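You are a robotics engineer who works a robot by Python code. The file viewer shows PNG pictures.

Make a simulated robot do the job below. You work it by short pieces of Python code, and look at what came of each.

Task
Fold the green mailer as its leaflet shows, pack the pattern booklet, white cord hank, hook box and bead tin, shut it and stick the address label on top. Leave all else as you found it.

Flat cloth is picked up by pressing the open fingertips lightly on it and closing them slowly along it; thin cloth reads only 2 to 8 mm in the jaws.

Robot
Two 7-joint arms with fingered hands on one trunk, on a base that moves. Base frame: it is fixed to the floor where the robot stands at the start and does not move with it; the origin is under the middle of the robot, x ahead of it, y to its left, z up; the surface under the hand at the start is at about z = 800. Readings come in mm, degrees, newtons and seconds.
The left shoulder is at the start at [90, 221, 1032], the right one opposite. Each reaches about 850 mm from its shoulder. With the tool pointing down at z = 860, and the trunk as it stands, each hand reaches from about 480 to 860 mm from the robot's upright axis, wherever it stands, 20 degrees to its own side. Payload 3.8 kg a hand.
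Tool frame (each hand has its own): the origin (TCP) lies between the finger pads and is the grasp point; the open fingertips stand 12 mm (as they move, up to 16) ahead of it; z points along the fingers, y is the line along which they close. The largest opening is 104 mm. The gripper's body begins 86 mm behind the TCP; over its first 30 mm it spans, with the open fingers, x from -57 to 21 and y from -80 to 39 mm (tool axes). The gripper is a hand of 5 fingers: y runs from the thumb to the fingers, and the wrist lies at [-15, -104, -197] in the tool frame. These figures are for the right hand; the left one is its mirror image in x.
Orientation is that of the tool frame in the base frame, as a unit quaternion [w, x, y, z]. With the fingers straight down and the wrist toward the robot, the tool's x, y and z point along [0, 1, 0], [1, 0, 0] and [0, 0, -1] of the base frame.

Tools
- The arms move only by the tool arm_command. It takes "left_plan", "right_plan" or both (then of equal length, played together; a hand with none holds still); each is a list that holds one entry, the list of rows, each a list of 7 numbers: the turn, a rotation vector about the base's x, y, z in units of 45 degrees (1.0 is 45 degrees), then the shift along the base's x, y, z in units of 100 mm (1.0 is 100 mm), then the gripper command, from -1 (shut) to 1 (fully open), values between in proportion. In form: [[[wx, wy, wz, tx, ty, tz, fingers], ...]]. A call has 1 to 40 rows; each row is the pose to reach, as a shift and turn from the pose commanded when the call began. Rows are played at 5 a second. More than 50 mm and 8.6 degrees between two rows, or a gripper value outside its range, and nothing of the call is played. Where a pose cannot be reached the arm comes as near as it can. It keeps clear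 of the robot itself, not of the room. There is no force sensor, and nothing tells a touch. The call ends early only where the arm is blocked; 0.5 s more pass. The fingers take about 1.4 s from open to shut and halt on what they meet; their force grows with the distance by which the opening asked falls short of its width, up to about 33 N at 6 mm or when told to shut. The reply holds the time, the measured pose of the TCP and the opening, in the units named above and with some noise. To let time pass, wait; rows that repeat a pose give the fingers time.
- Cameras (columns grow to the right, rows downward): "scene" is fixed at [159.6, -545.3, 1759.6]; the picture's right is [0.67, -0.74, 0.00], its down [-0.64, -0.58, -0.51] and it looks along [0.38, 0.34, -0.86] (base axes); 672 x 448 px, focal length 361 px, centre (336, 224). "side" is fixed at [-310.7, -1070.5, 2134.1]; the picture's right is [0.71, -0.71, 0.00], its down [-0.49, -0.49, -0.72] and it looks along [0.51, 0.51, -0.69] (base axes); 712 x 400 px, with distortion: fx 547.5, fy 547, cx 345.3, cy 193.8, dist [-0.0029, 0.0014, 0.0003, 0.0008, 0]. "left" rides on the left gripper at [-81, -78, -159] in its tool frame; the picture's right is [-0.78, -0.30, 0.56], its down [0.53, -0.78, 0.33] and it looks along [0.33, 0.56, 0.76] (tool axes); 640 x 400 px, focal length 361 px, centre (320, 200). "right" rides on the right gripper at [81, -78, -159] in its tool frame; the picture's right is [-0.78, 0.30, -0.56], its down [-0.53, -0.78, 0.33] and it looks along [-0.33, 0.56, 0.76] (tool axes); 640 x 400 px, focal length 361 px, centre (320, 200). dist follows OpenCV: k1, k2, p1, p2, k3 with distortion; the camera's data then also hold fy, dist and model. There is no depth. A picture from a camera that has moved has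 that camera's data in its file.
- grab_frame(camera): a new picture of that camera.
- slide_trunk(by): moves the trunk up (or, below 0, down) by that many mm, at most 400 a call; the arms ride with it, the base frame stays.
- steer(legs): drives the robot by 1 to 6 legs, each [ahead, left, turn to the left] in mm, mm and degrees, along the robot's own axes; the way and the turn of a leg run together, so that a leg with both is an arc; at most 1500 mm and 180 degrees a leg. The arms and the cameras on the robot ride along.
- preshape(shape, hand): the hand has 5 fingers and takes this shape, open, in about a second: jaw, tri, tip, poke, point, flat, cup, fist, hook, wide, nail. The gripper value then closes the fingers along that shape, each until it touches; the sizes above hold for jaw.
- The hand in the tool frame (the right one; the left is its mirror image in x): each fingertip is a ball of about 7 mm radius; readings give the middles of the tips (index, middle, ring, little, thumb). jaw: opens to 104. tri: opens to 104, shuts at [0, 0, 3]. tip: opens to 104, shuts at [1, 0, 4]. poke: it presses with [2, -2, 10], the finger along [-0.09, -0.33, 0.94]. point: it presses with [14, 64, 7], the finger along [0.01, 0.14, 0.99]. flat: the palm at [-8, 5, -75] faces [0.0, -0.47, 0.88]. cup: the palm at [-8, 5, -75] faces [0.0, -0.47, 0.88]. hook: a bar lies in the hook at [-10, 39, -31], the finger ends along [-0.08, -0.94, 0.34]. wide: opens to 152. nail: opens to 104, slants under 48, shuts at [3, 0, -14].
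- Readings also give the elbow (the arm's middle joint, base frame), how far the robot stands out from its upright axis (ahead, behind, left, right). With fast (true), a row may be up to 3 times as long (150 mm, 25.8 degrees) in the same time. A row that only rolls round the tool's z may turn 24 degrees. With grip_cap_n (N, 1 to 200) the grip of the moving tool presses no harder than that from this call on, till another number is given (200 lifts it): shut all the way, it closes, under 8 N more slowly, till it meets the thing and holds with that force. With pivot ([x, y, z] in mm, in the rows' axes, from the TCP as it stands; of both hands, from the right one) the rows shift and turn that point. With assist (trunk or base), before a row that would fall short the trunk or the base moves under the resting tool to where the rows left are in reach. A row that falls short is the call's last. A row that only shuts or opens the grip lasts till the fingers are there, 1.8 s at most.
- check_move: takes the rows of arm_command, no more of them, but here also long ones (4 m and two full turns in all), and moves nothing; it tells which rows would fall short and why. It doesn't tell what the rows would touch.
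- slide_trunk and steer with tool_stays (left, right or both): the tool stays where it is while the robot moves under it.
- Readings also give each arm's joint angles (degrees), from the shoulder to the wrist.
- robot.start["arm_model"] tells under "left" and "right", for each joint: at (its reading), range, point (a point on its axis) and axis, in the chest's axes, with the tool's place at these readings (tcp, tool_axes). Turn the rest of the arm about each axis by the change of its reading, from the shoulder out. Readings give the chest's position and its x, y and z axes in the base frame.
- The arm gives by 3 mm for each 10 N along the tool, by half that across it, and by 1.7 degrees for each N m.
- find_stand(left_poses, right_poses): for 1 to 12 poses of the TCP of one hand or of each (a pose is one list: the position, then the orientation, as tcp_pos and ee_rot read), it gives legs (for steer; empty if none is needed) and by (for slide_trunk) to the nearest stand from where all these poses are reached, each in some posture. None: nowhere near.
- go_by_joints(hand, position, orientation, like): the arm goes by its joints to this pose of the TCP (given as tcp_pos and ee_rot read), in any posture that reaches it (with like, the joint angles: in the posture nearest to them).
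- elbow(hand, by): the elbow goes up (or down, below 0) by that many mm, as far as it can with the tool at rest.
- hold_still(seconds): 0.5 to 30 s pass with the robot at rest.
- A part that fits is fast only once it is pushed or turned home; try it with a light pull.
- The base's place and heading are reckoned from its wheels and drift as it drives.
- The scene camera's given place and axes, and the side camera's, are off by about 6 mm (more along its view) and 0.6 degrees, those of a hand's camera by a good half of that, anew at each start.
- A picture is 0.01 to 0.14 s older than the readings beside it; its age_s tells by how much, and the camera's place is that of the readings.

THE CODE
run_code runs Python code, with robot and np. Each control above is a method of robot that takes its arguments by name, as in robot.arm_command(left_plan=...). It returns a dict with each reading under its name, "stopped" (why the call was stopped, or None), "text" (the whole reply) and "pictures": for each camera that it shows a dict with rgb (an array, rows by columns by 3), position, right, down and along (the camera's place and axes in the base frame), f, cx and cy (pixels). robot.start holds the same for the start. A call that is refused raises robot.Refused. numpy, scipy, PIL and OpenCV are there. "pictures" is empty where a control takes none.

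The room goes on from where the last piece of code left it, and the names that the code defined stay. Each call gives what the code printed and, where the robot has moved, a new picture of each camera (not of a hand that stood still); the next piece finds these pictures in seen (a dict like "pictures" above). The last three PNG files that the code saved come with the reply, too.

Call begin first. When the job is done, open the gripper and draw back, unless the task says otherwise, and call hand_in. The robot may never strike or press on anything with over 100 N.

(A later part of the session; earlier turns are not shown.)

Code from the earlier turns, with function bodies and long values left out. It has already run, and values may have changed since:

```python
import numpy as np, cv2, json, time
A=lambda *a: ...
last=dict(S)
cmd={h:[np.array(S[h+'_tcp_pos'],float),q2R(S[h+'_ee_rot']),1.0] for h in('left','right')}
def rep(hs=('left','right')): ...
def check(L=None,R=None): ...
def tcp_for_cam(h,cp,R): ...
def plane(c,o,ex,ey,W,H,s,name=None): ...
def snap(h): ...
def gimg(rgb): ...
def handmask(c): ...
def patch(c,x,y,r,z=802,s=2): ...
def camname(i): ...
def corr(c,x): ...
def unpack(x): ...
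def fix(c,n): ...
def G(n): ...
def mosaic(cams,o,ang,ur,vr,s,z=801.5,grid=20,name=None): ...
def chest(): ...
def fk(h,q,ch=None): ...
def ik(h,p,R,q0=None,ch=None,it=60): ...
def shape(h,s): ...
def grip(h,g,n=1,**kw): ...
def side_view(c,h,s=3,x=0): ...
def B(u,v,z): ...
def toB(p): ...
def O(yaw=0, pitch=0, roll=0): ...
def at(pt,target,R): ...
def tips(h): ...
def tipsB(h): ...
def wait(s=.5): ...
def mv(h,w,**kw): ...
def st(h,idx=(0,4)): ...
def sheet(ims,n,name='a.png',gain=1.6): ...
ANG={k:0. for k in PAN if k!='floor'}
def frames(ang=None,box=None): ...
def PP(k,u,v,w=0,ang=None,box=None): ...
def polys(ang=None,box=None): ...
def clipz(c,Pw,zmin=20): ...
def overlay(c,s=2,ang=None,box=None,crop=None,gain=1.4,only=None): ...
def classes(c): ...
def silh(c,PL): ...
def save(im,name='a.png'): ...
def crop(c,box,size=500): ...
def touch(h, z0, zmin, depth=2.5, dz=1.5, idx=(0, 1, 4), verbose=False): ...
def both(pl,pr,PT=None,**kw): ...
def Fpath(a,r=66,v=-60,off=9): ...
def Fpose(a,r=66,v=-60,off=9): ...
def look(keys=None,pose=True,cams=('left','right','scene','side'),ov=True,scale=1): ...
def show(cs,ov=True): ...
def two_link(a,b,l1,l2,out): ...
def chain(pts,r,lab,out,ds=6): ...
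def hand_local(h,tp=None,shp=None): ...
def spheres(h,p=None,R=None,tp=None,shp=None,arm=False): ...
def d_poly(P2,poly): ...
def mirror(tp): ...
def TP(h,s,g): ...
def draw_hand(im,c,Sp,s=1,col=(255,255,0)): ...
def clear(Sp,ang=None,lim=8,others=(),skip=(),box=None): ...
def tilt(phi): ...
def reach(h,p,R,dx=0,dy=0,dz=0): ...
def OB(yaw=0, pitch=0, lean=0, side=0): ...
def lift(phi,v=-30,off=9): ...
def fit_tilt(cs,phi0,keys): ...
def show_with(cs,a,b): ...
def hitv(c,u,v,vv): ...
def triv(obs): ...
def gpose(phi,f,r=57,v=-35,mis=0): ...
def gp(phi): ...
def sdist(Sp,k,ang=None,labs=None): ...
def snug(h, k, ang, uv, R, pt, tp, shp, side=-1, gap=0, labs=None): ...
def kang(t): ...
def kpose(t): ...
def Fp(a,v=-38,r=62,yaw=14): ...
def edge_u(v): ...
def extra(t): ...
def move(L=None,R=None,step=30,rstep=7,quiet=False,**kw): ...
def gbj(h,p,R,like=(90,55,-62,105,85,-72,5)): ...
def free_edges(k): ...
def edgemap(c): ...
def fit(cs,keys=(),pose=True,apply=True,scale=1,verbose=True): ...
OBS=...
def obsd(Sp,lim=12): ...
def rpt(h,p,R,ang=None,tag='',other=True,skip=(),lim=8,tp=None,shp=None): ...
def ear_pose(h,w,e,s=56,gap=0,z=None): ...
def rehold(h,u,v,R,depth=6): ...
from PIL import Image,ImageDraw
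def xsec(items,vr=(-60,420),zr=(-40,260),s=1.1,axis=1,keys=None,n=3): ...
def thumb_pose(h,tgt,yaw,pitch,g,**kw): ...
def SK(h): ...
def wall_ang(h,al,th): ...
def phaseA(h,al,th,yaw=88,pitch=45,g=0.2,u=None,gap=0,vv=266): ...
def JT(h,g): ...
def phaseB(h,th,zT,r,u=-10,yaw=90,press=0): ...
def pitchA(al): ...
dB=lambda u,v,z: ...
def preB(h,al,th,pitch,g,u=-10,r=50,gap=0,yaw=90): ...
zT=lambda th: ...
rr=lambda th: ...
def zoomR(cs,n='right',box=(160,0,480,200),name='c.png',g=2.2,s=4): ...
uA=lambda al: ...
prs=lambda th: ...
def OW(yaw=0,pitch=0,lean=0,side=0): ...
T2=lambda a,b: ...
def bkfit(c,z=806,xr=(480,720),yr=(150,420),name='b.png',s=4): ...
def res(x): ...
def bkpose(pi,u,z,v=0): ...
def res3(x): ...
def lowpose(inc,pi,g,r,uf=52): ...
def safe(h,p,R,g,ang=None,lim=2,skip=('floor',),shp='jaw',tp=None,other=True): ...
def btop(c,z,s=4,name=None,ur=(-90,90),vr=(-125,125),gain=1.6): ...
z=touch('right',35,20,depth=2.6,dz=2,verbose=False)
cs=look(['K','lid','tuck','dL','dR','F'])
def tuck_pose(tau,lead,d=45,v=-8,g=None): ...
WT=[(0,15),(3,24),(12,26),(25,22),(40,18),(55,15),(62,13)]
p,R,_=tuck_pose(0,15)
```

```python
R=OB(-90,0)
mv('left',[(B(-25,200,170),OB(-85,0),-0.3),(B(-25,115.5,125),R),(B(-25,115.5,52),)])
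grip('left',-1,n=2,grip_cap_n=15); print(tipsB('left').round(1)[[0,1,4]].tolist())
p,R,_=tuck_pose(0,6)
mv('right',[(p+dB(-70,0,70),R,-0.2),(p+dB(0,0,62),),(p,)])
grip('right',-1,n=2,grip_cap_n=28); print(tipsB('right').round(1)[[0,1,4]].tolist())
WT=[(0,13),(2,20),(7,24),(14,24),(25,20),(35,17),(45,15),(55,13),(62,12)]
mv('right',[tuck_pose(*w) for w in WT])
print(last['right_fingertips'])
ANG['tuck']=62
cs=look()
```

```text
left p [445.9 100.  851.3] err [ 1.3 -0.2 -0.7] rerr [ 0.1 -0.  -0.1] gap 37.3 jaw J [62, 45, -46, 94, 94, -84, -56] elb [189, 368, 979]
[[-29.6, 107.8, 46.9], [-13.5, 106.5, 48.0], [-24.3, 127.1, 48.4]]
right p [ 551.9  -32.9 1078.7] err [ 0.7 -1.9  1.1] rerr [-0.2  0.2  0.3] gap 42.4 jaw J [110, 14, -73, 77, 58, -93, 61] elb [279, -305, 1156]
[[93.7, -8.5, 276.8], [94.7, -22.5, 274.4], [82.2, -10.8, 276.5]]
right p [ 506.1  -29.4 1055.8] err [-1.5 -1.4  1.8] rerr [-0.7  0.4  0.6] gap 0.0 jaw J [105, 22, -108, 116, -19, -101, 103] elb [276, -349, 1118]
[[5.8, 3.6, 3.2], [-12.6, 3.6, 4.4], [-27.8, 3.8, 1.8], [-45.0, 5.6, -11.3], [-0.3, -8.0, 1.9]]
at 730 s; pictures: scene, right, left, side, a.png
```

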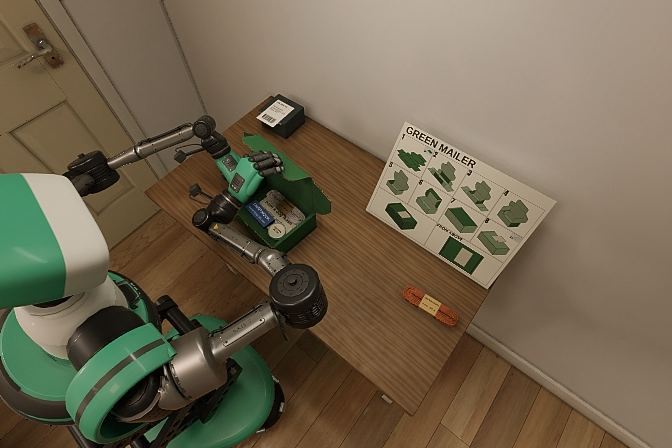

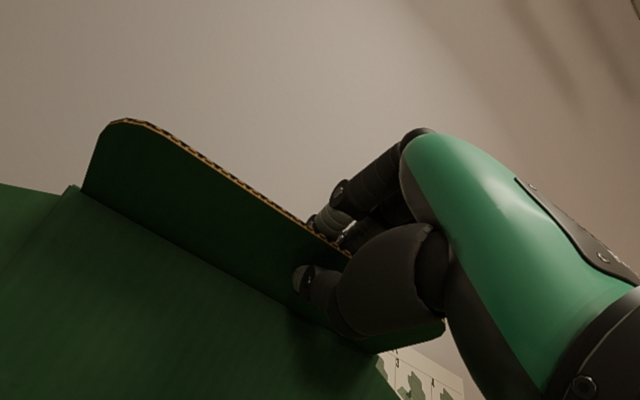

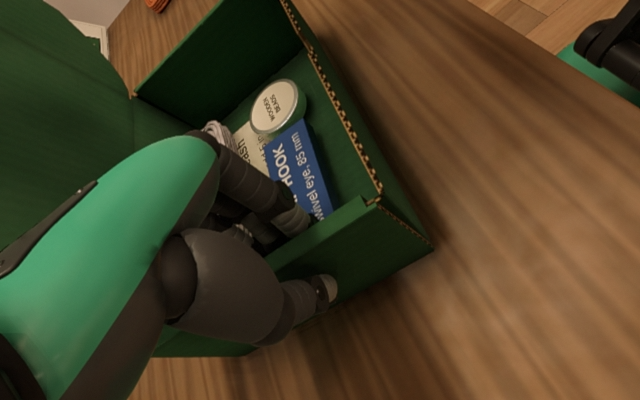

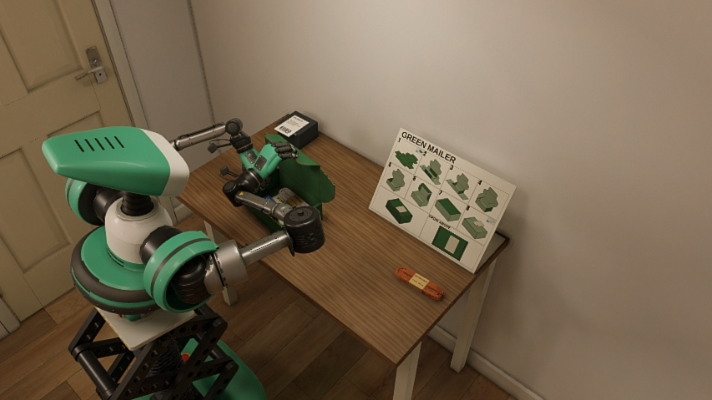

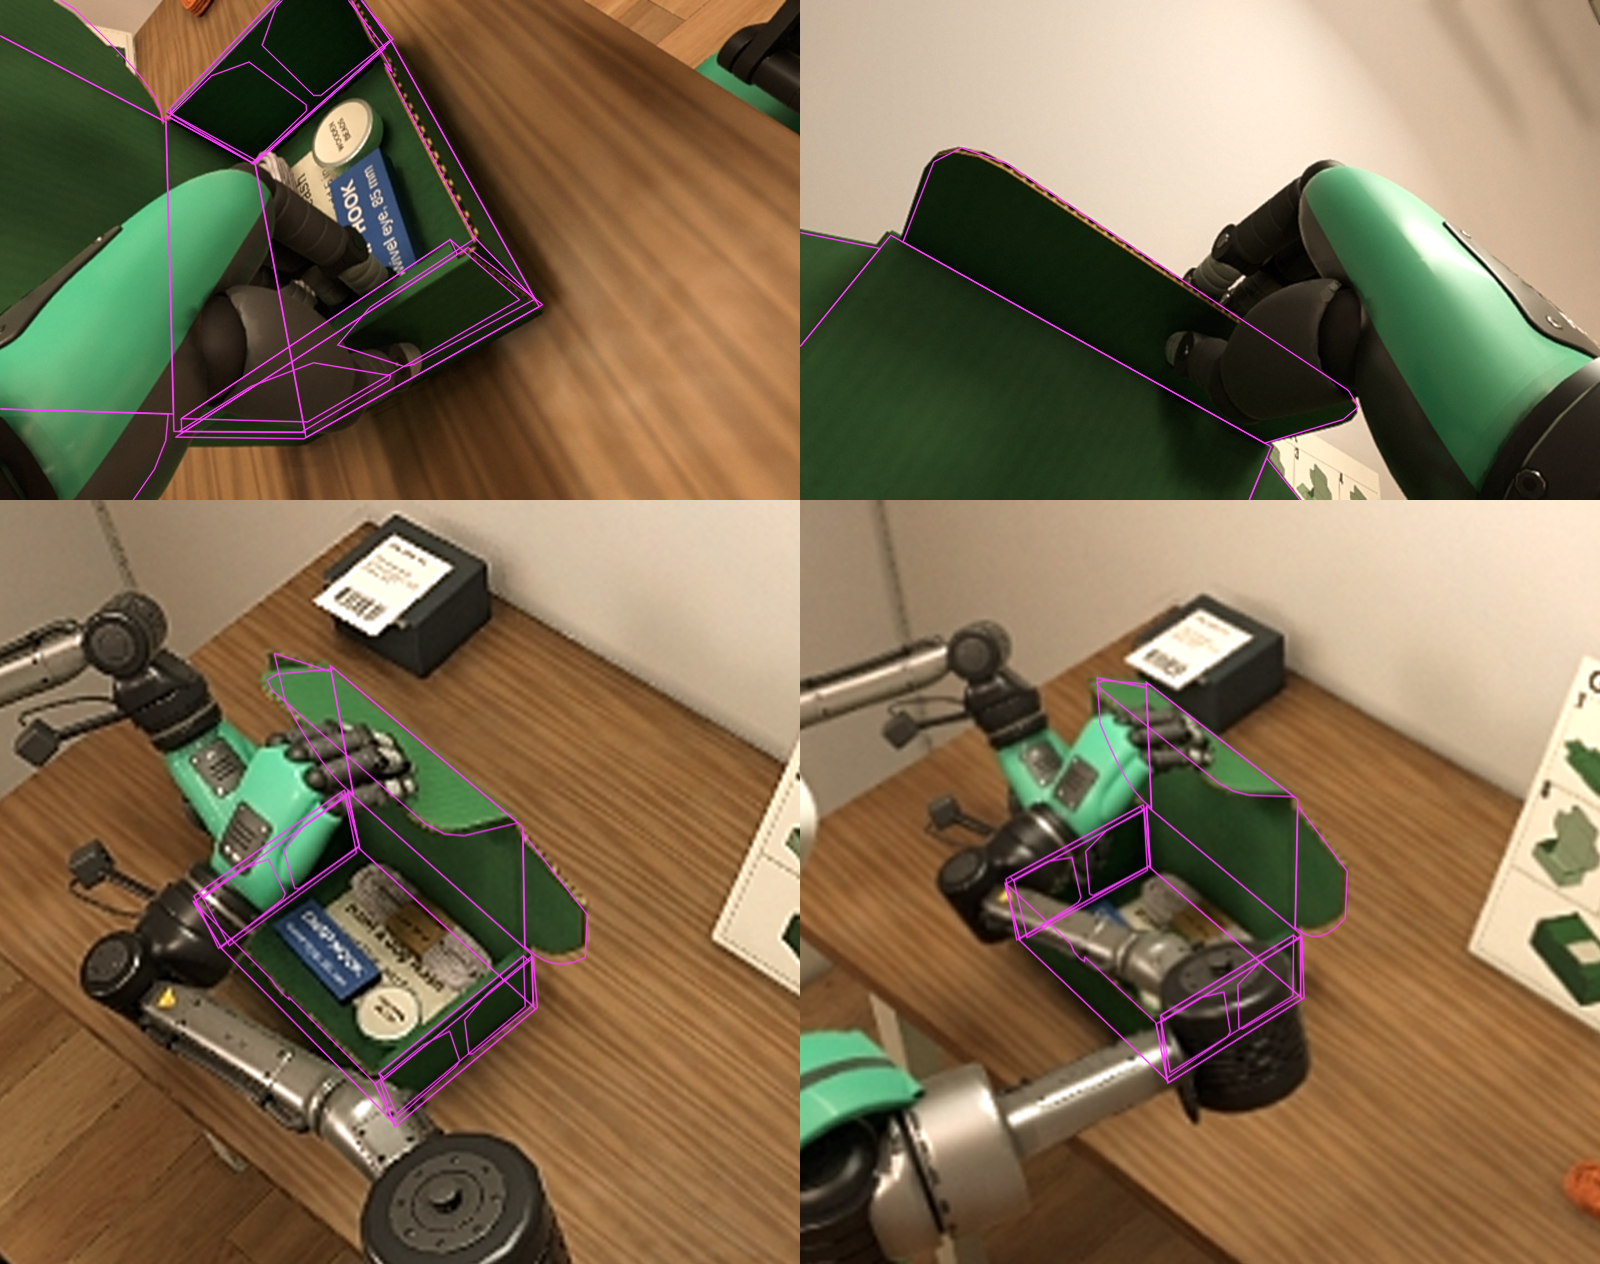

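```python
def tuck_push(tau,pi,g,d=52,v=-8,gap=0):
    R=OB(0,pi); tp=JT('right',g)
    return snug('right','tuck',{'tuck':tau},(305.5+d,v),R,np.array(tp[0])*[0,1,1],tp,'jaw',labs=[0,1,2],gap=gap),R,g
W=[tuck_push(60,68,-0.7,d=46),tuck_push(58,64,-0.4,d=48),tuck_push(58,59,-0.15),tuck_push(60,54,0.1)]+[tuck_push(t,pi,0.1) for t,pi in((68,50),(76,47),(84,45),(92,45),(100,45),(100,45),(88,45),(75,45),(62,45),(52,45))]
for w,t in ((W[3],60),(W[8],100)): rpt('right',w[0],w[1],{'tuck':t},tp=JT('right',0.1),shp='jaw')
mv('right',W,grip_cap_n=200)
p=cmd['right'][0].copy()
mv('right',[(p+dB(-25,0,15),),(p+dB(-90,-110,10),OB(25,40))])
ANG['tuck']=64
cs=look(['tuck','K','lid'])
```

```text
ok[81, 23, -79, 121, -17, -98, 78] index-tuck-:-0 middle-tuck-:0 ring-tuck-:2 little-tuck-:3 
 ok[86, 23, -83, 122, -5, -102, 83] index-tuck-:-0 middle-tuck-:-0 ring-tuck-:3 
right p [ 489.   -28.3 1048.1] err [ 1.2 -1.7  0.3] rerr [-0.   0.1  0.2] gap 57.2 jaw J [104, 24, -91, 120, 10, -98, 92] elb [270, -359, 1118]
!! None right hand out of reach, approached as far as the arm can: row 5 (row 5: joint 4 at its end (1 is at the shoulder); short by 24.0 mm and 5.0 degrees)
right p [ 418.4  -90.  1059.6] err [28.  40.2  1.8] rerr [ 0.3 -1.7 -9.4] gap 58.1 jaw J [105, 52, -86, 144, 19, -81, 86] elb [197, -473, 1123]
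Traceback (most recent call last):
  File "code138", line 9, in <module>
    mv('right',[(p+dB(-25,0,15),),(p+dB(-90,-110,10),OB(25,40))])
    ~~^^^^^^^^^^^^^^^^^^^^^^^^^^^^^^^^^^^^^^^^^^^^^^^^^^^^^^^^^^^
  File "code15", line 13, in mv
    def mv(h,w,**kw): return move(**{('L' if h=='left' else 'R'):w},**kw)
                             ~~~~^^^^^^^^^^^^^^^^^^^^^^^^^^^^^^^^^^^^^^^^
  File "code59", line 23, in move
    raise RuntimeError('move ended early')
RuntimeError: move ended early
at 734 s; pictures: scene, right, side
```

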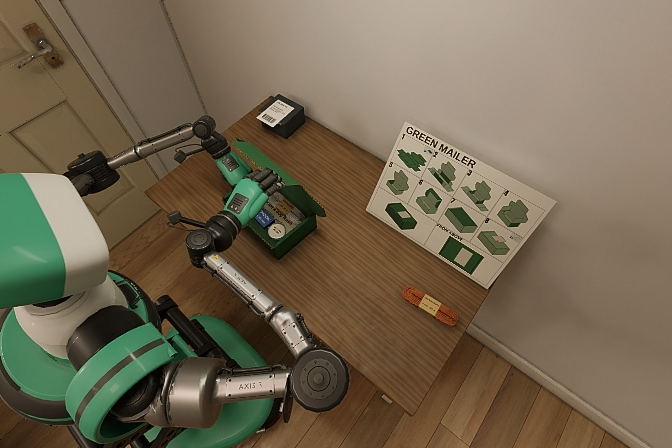

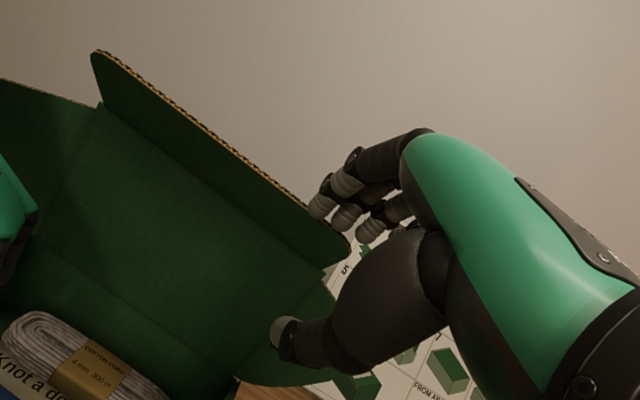

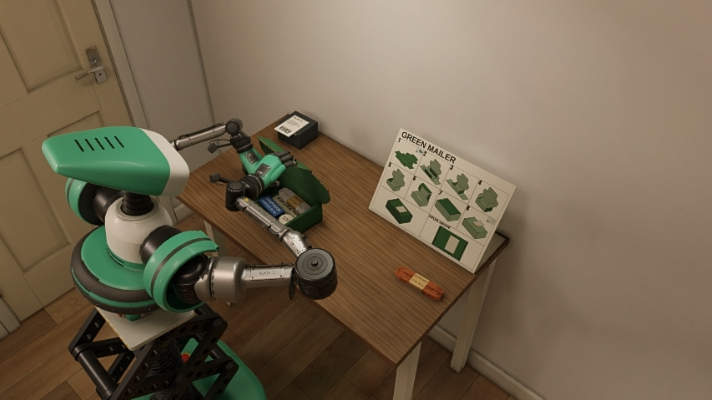

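```python
ANG.update({'tuck':50,'lid':12})
cs=look(['tuck','K','lid'],scale=3); cs=look(['tuck','K','lid','dL','dR'])
```

```text
fit o [461.4 -14.2 800. ] a -3.31 {'tuck': 43.1, 'K': 90.0, 'lid': 8.9}
fit o [461.4 -14.1 800. ] a -3.36 {'tuck': 43.2, 'K': 90.0, 'lid': 8.9, 'dL': 14.5, 'dR': 2.9}
at 734 s; pictures: a.png
```

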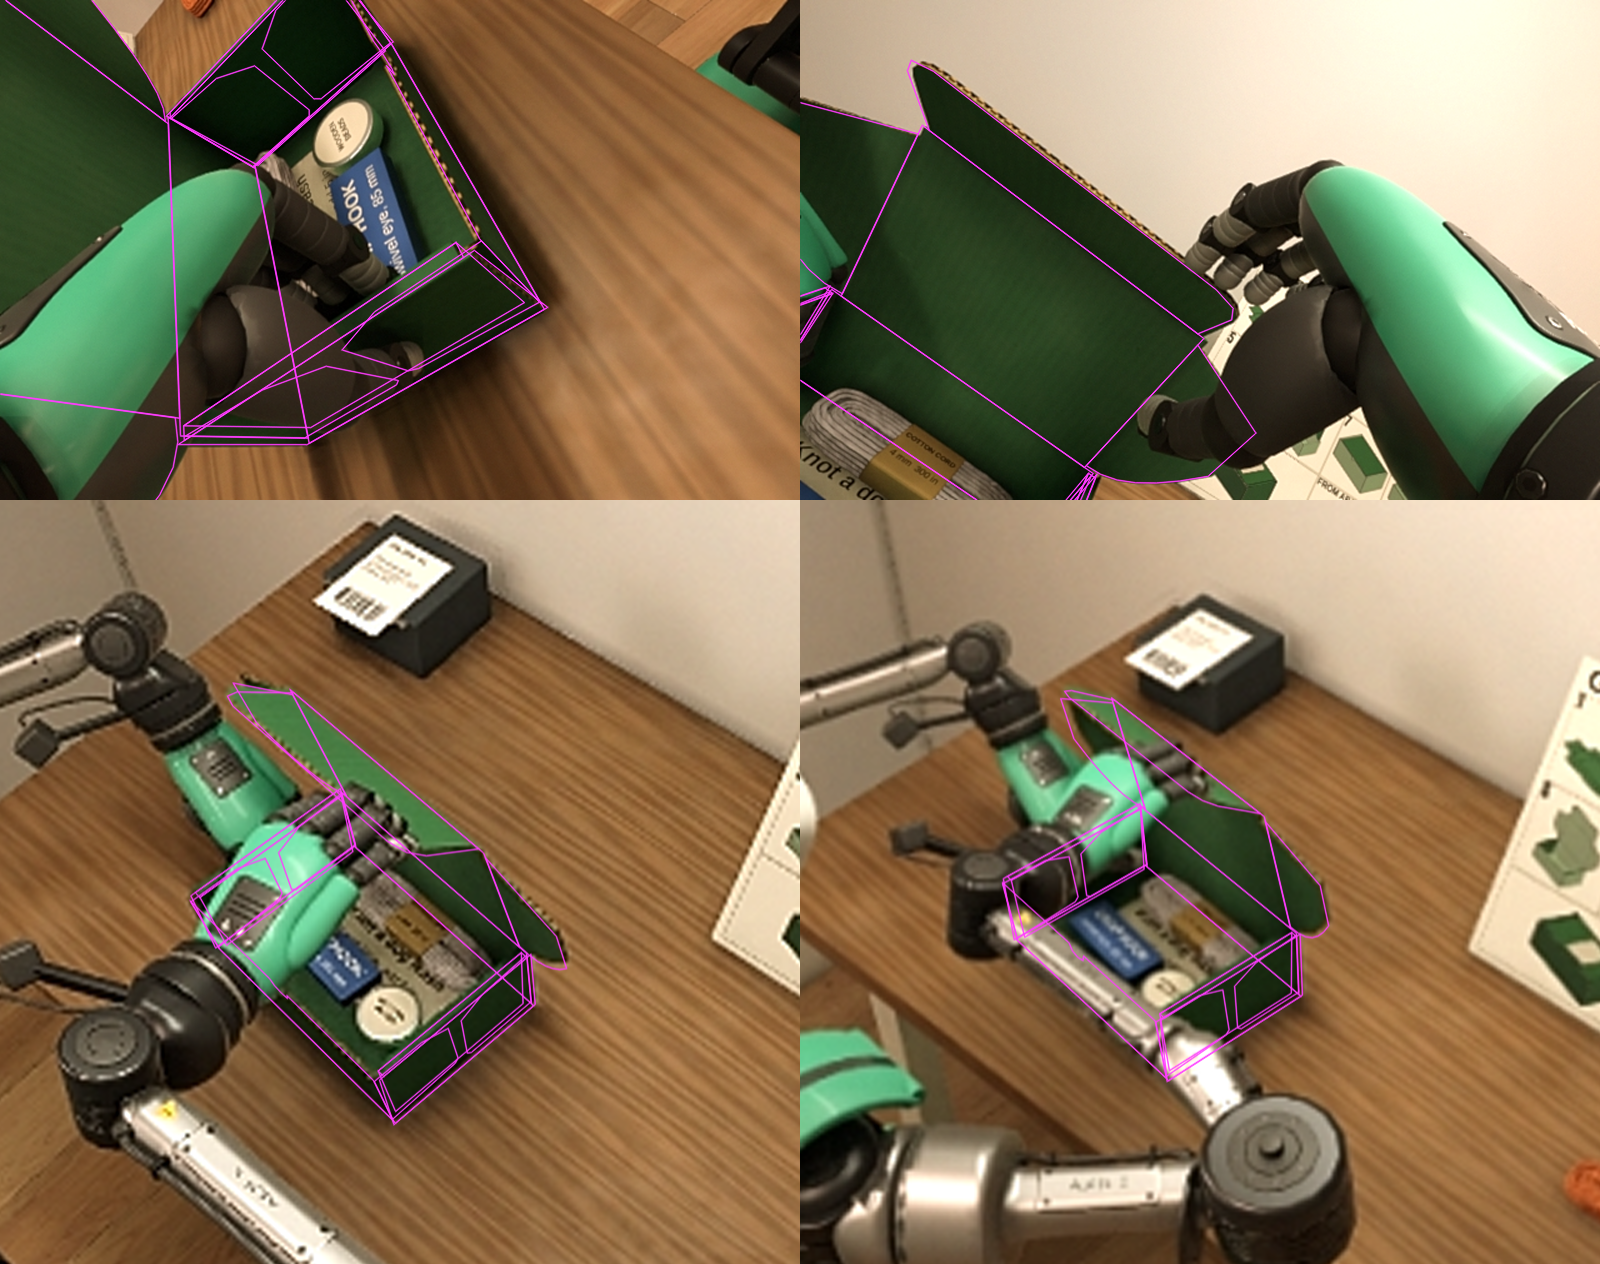

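```python
def tuck_pose2(lid,tau,pi,d=45,v=-8,g=None):
    R=OB(0,pi); return at(A(0,0,3),PP('tuck',305.5+d,v,0,ang={'tuck':tau,'lid':lid}),R),R,g
seq=[(9,43,54),(6,50,62),(3,58,69),(1,67,75),(0,77,80),(-1,87,83),(-2,95,85),(-2,101,86),(-2,101,86),(0,88,82),(3,75,78),(6,66,72)]
for w in (seq[0],seq[4],seq[7]):
    p,R,_=tuck_pose2(*w); rpt('right',p,R,{'lid':w[0],'tuck':w[1]},tp=JT('right',-0.9),shp='jaw',tag=str(w))
p,R,_=tuck_pose2(*seq[0]); zd=R.apply([0,0,1])
r=check(R=[(p-zd*55,R,-0.3),(p,)]+[tuck_pose2(*w) for w in seq])
if 'every row' in r['text']:
    mv('right',[(p-zd*55,R,-0.3),(p,)])
    grip('right',-1,n=2,grip_cap_n=16); print(tipsB('right').round(1)[[0,1,4]].tolist())
    mv('right',[tuck_pose2(*w) for w in seq[:9]])
    ANG.update({'lid':-2,'tuck':101}); cs=look()
```

```text
(9, 43, 54) ok[84, 22, -80, 123, -14, -100, 78] index-tuck-:1 middle-tuck-:1 ring-tuck-:2 little-tuck-:3 thumb-tuck+:0 
(0, 77, 80) ok[59, 21, -75, 114, -63, -81, 81] index-tuck-:1 middle-tuck-:1 ring-tuck-:2 little-tuck-:3 thumb-tuck+:0 
(-2, 101, 86) ok[52, 20, -72, 108, -76, -75, 88] index-tuck-:0 middle-tuck-:1 ring-tuck-:3 little-tuck-:7 thumb-tuck+:-0 
every row is in reach
right fingertips at the last pose, as now bent (base frame): [[492.0, -19.0, 1077.0], [491.0, -36.0, 1078.0], [486.0, -53.0, 1078.0], [474.0, -66.0, 1084.0], [468.0, -24.0, 1008.0]]
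right p [ 475.8  -23.  1058. ] err [-0.3 -0.   0.4] rerr [-0.3  0.  -0.4] gap 37.2 jaw J [104, 23, -96, 122, 0, -102, 95] elb [273, -352, 1118]
[[20.1, -2.3, 258.9], [17.8, -19.2, 256.8], [14.2, -9.5, 253.6]]
right p [ 496.4  -25.2 1022.7] err [ 1.2 -1.1 -0.4] rerr [-0.  -0.2 -0.2] gap 0.0 jaw J [95, 18, -114, 108, -43, -108, 106] elb [283, -328, 1064]
at 740 s; pictures: scene, right, side, a.png
```

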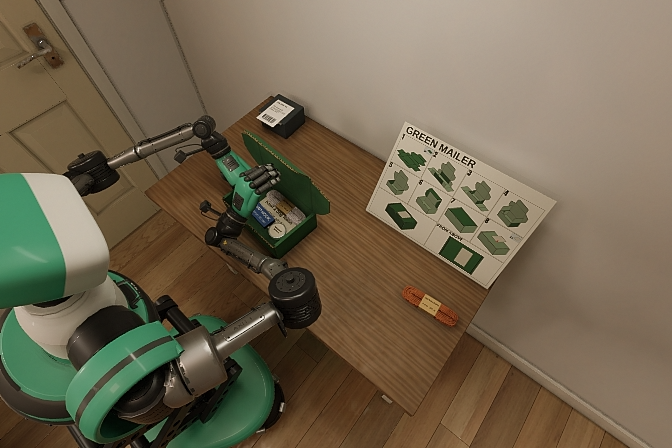

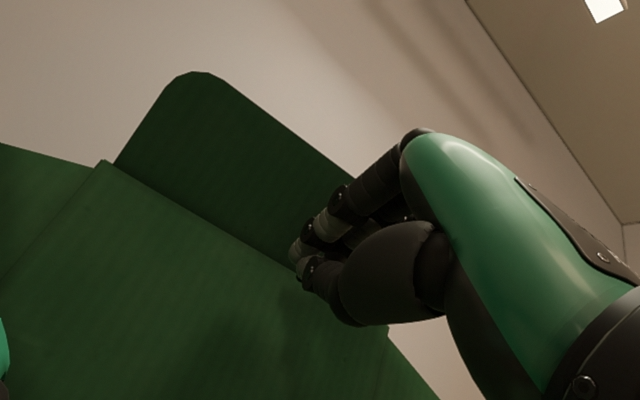

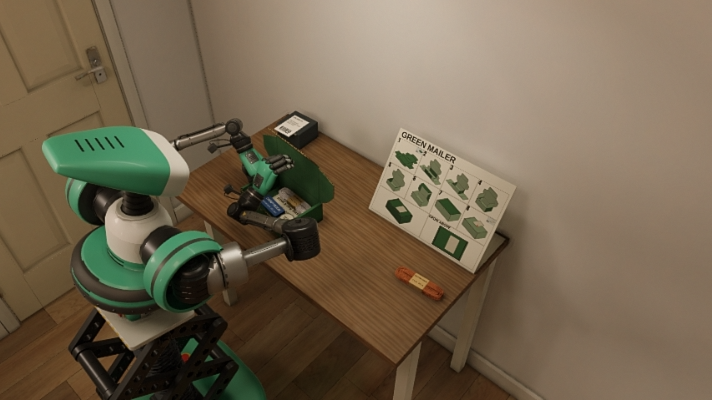

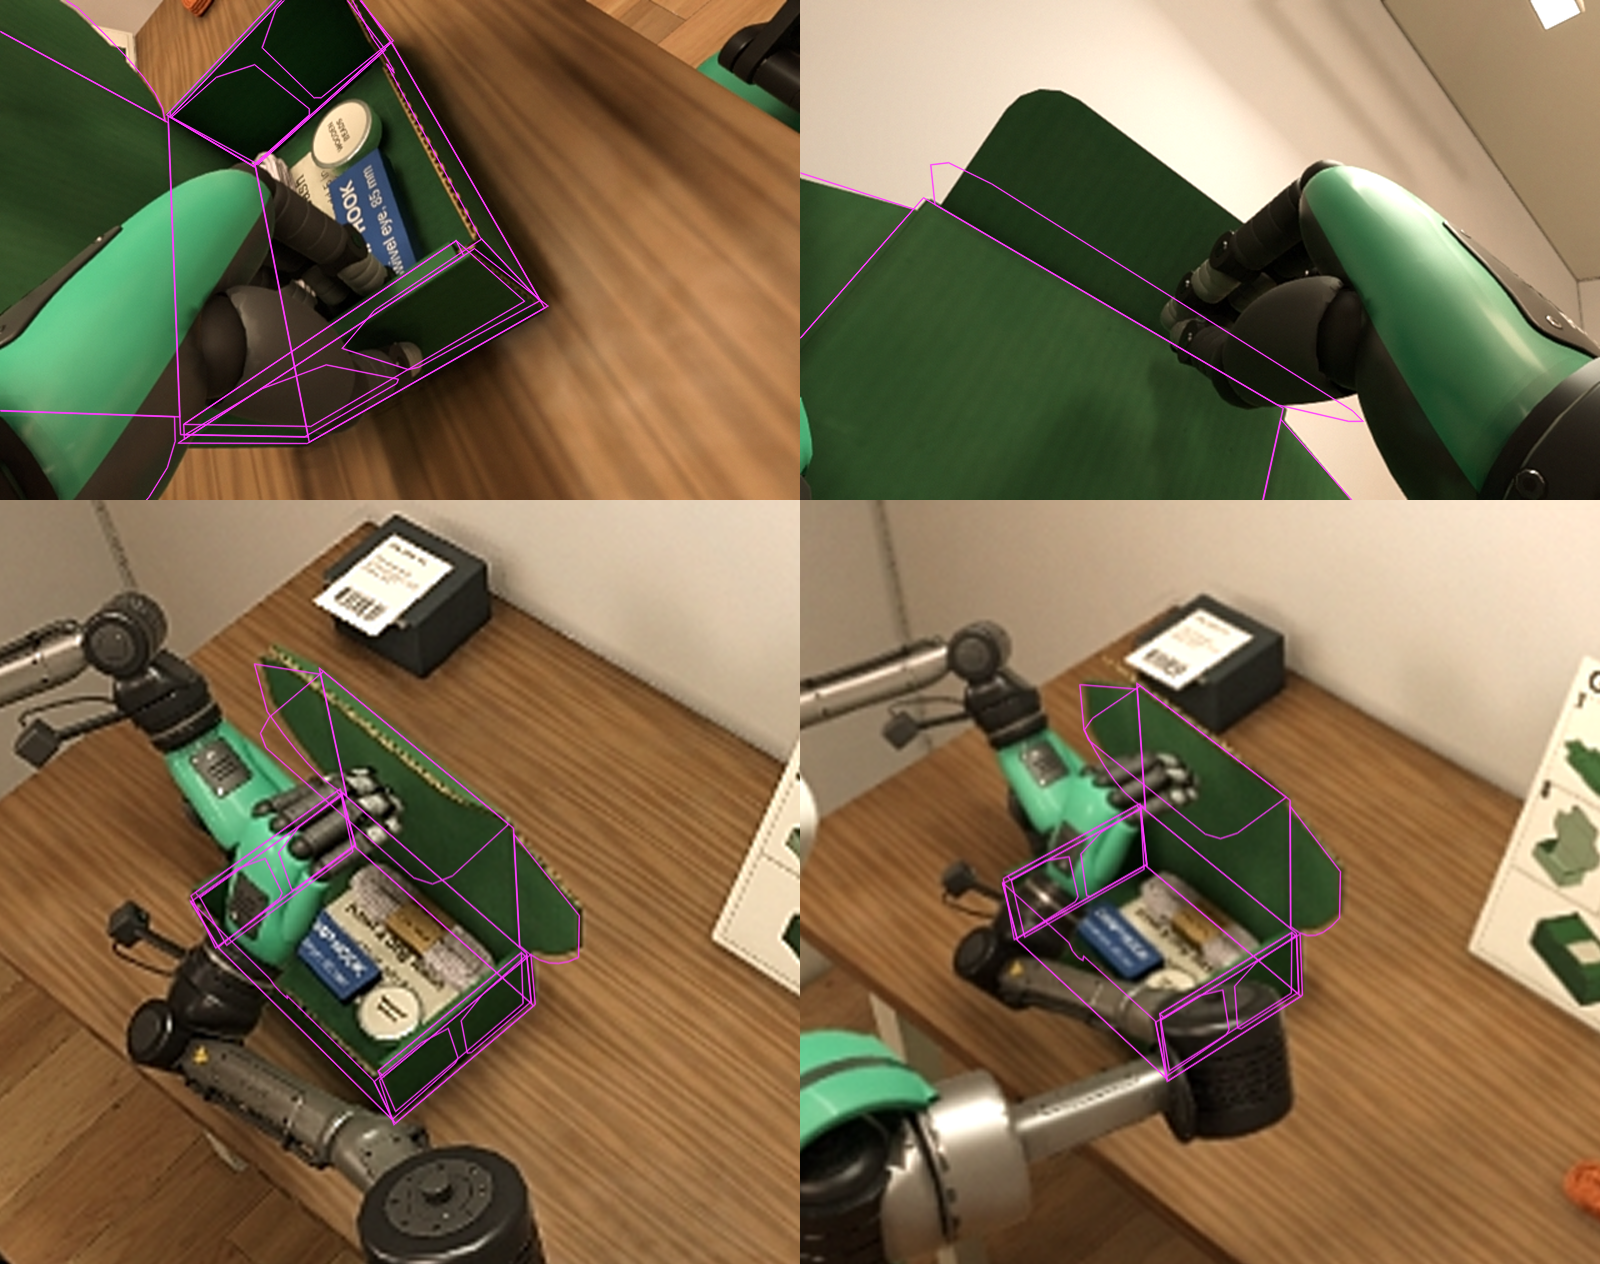

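```python
p=cmd['right'][0].copy()
mv('right',[(p+dB(-45,0,-8),),(p+dB(-80,0,5),OB(0,70),0.1),(B(-50,-8,290),OB(0,52),0.1)],grip_cap_n=200)
ANG.update({'lid':8,'tuck':42})
cs=look(['tuck','K','lid'],scale=2); cs=look(['tuck','K','lid','dL','dR'])
print(tipsB('right').round(), toB(PP('tuck',379,0)).round())
```

```text
right p [ 412.2  -20.5 1088.8] err [ 1.2 -1.4 -1.2] rerr [-0.2  0.3 -0.2] gap 57.1 jaw J [74, 14, -68, 132, -21, -110, 61] elb [259, -308, 980]
fit o [462.5 -14.1 800. ] a -3.52 {'tuck': 35.4, 'K': 86.4, 'lid': 3.8}
fit o [462.8 -13.7 800. ] a -3.2 {'tuck': 35.6, 'K': 86.5, 'lid': 3.5, 'dL': 9.6, 'dR': 6.4}
[[-25.  -3. 314.]
 [-26. -20. 313.]
 [-28. -37. 317.]
 [-36. -51. 326.]
 [-71. -10. 257.]] [ 39.  -0. 290.]
at 742 s; pictures: scene, right, side, a.png
```

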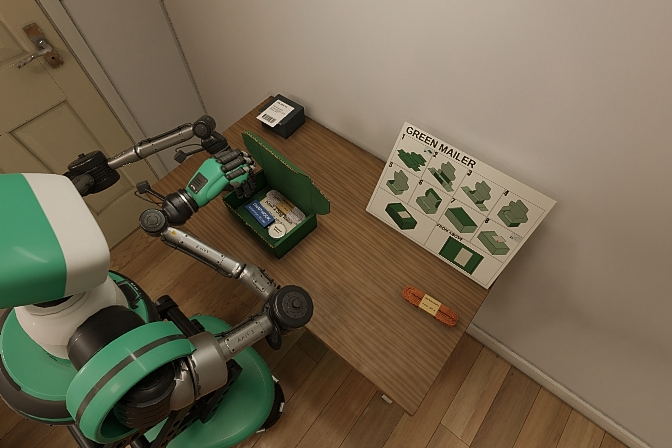

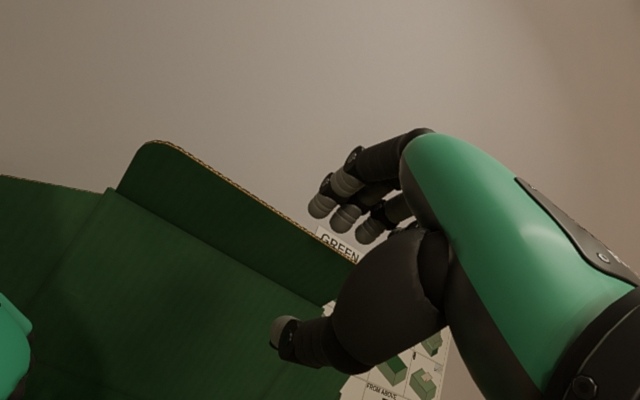

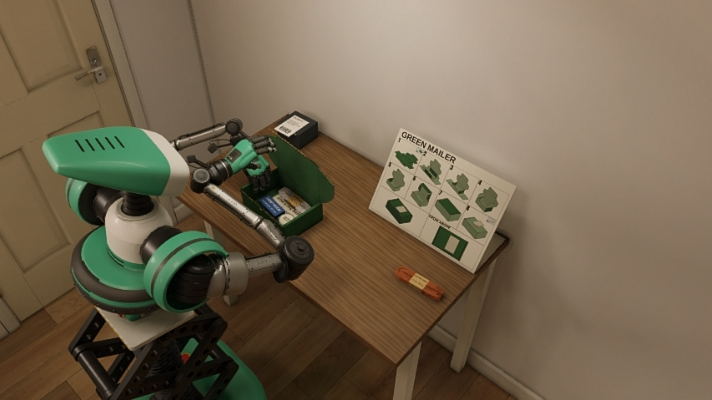

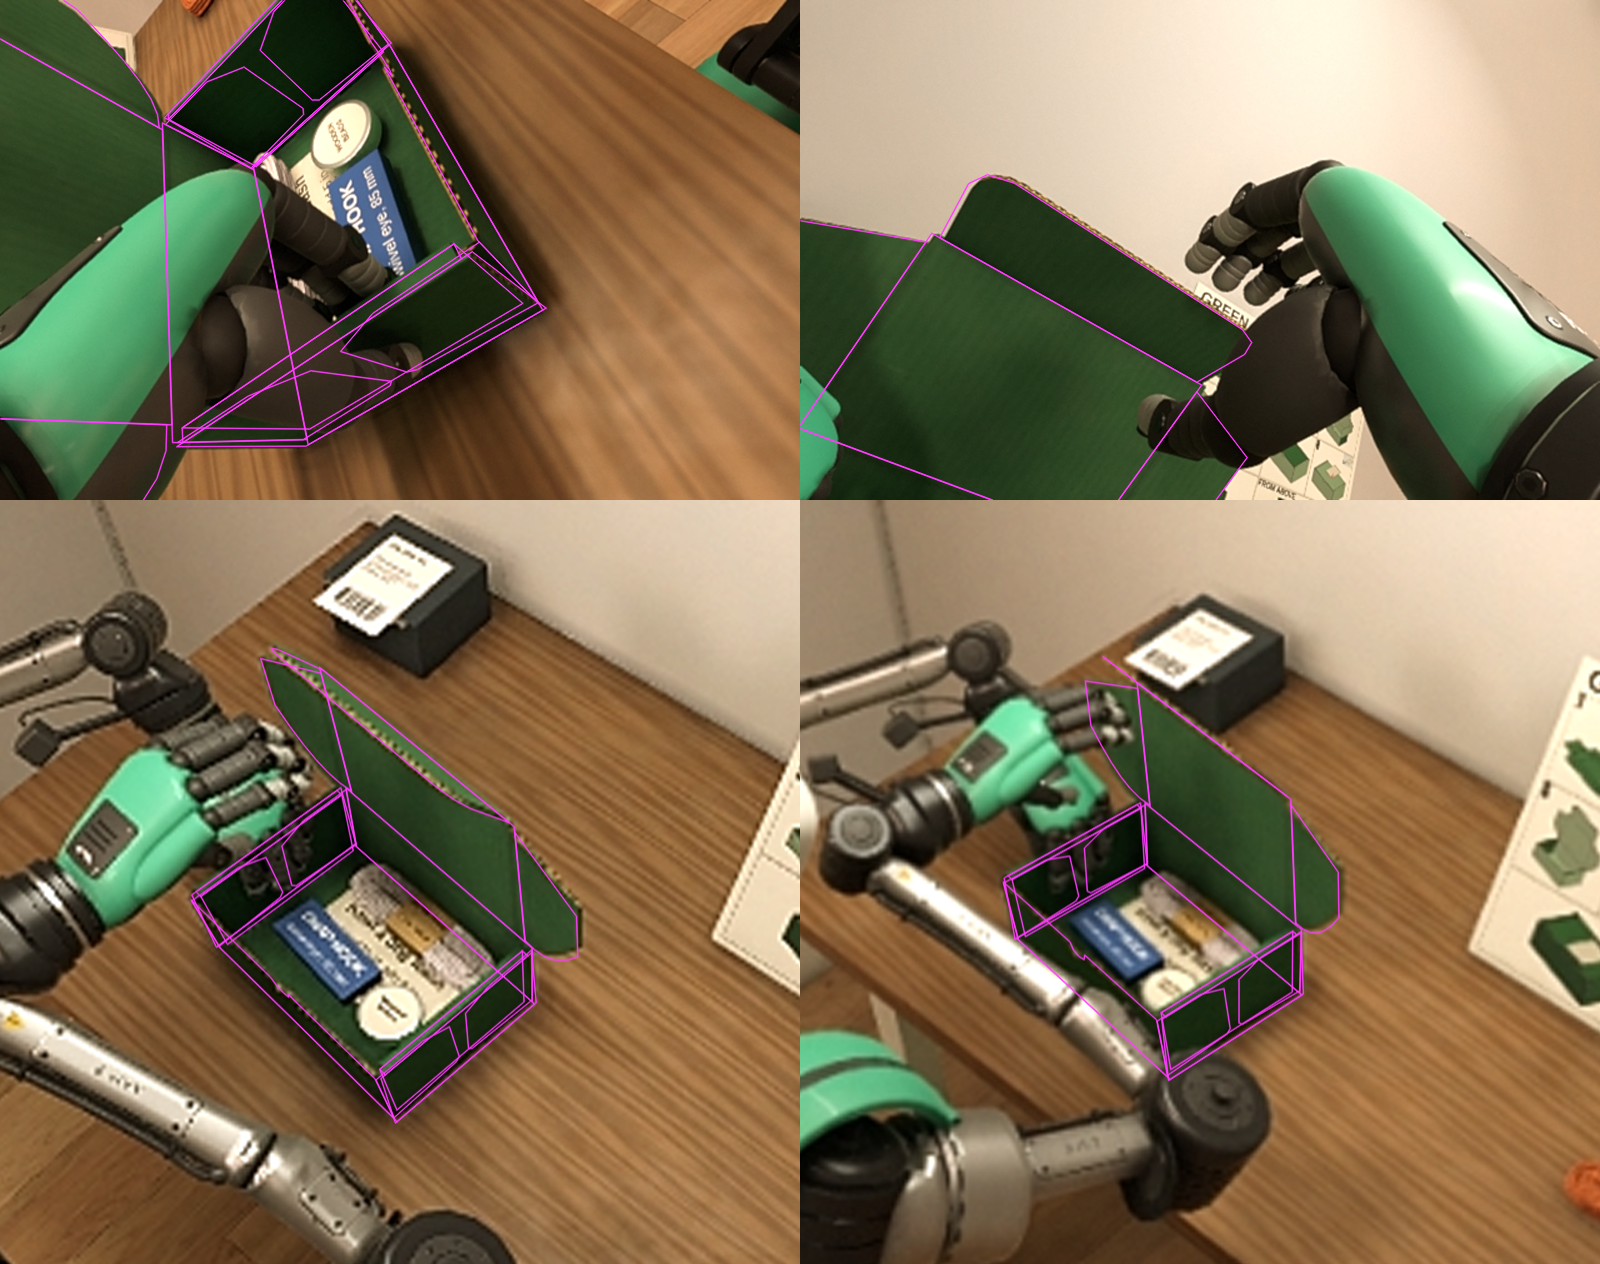

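```python
import inspect
cs=look(['K','lid','tuck','dL','dR'],pose=False)
print(ANG)
for n in cs:
    Image.fromarray(cs[n]['rgb']).save(f'c_{n}.png') if n in('left','right') else None
rep(['left','right'])
```

```text
fit o [462.8 -13.7 800. ] a -3.2 {'K': 86.6, 'lid': 3.3, 'tuck': 35.7, 'dL': 9.7, 'dR': 6.3}
{'F': 86.39304697663657, 'K': 86.56540156100819, 'lid': 3.333785523585381, 'tuck': 35.700991987943695, 'eFL': 90, 'eKL': 90, 'oL': 90, 'sL': 90, 'iL': 90, 'dL': 9.700209854397919, 'eFR': 90, 'eKR': 90, 'oR': 90, 'sR': 90, 'iR': 90, 'dR': 6.322246549179836}
left p [445.2  99.5 850.8] err [ 0.6 -0.7 -1.2] rerr [ 0.1 -0.1 -0.3] gap 3.3 jaw J [62, 44, -46, 94, 94, -84, -56] elb [188, 367, 980]
right p [ 412.2  -20.5 1088.8] err [ 1.2 -1.4 -1.2] rerr [-0.2  0.3 -0.2] gap 57.1 jaw J [74, 14, -68, 132, -21, -110, 61] elb [259, -308, 980]
at 742 s; pictures: a.png, c_left.png, c_right.png
```

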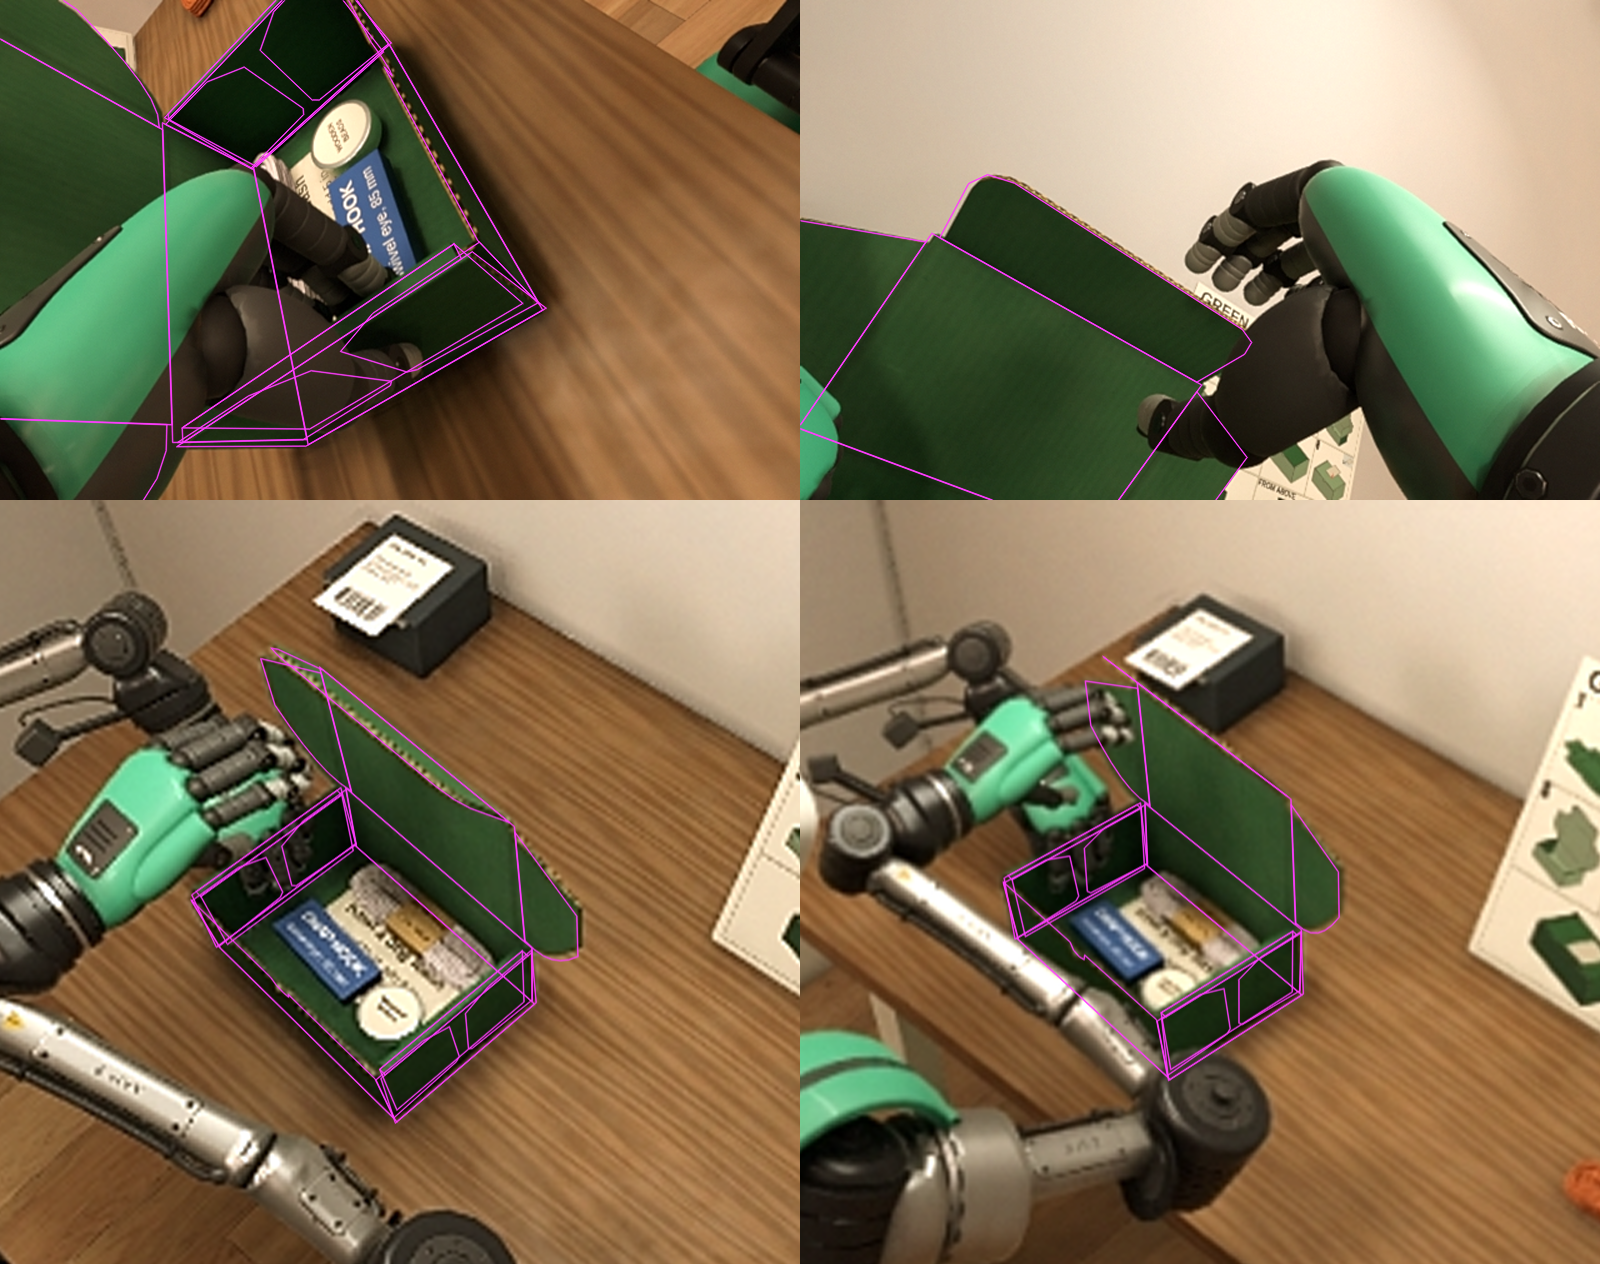

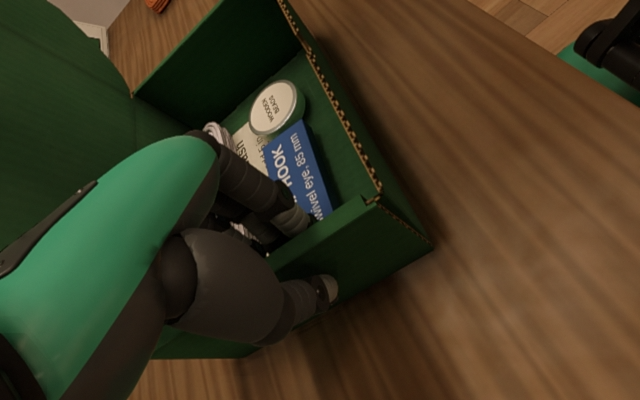

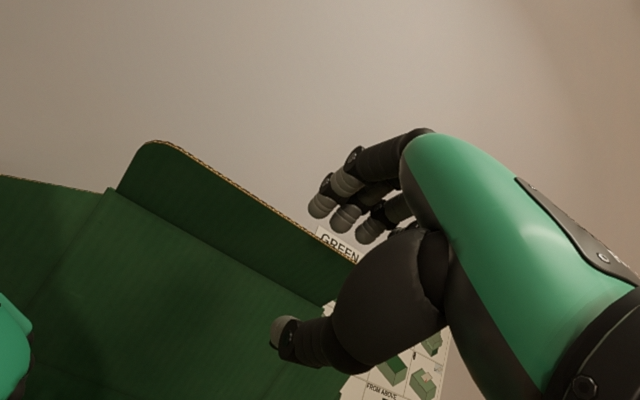

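```python
lid=ANG['lid']; tau=ANG['tuck']
items=[]
for d in [115,95,75,60,45]:
    p,R,g=tuck_pose2(lid,tau,42,d=d,g=0.1)
    rpt('right',p,R,tag=f'd{d} {toB(p).round(0)}',tp=JT('right',0.1),shp='jaw',lim=25)
    items.append(([spheres('right',p,R,JT('right',0.1),'jaw')],None,f'd{d}'))
items.append(([spheres('right')],None,'now'))
xsec(items,vr=(-220,160),zr=(-10,440),axis=0,keys=['floor','F','K','lid','tuck'])
W=[tuck_pose2(lid,tau,42,d=d,g=0.1) for d in [115,45]]+[tuck_pose2(lid,t,pi,g=-1) for t,pi in [(50,58),(70,75),(90,86),(102,92)]]
print(check(R=W))
```

```text
d115 [ 13.  -8. 326.] ok[116, 23, -85, 118, 28, -98, 89]  
d95 [ 24.  -8. 309.] ok[111, 23, -85, 117, 23, -98, 87]  
d75 [ 36.  -8. 293.] ok[107, 23, -84, 116, 19, -96, 86]  
d60 [ 45.  -8. 281.] ok[103, 23, -83, 115, 16, -95, 85]  
d45 [ 53.  -8. 269.] ok[100, 23, -82, 114, 13, -94, 84]  
every row is in reach
right fingertips at the last pose, as now bent (base frame): [[500.0, -19.0, 1056.0], [499.0, -36.0, 1055.0], [494.0, -53.0, 1056.0], [482.0, -66.0, 1058.0], [502.0, -25.0, 983.0]]
{'stopped': None, 'text': 'every row is in reach\nright fingertips at the last pose, as now bent (base frame): [[500.0, -19.0, 1056.0], [499.0, -36.0, 1055.0], [494.0, -53.0, 1056.0], [482.0, -66.0, 1058.0], [502.0, -25.0, 983.0]]', 'every row is in reach': '', 'right fingertips at the last pose, as now bent (base frame)': [[500.0, -19.0, 1056.0], [499.0, -36.0, 1055.0], [494.0, -53.0, 1056.0], [482.0, -66.0, 1058.0], [502.0, -25.0, 983.0]], 'pictures': {}}
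at 742 s; pictures: scene, side, b.png
```

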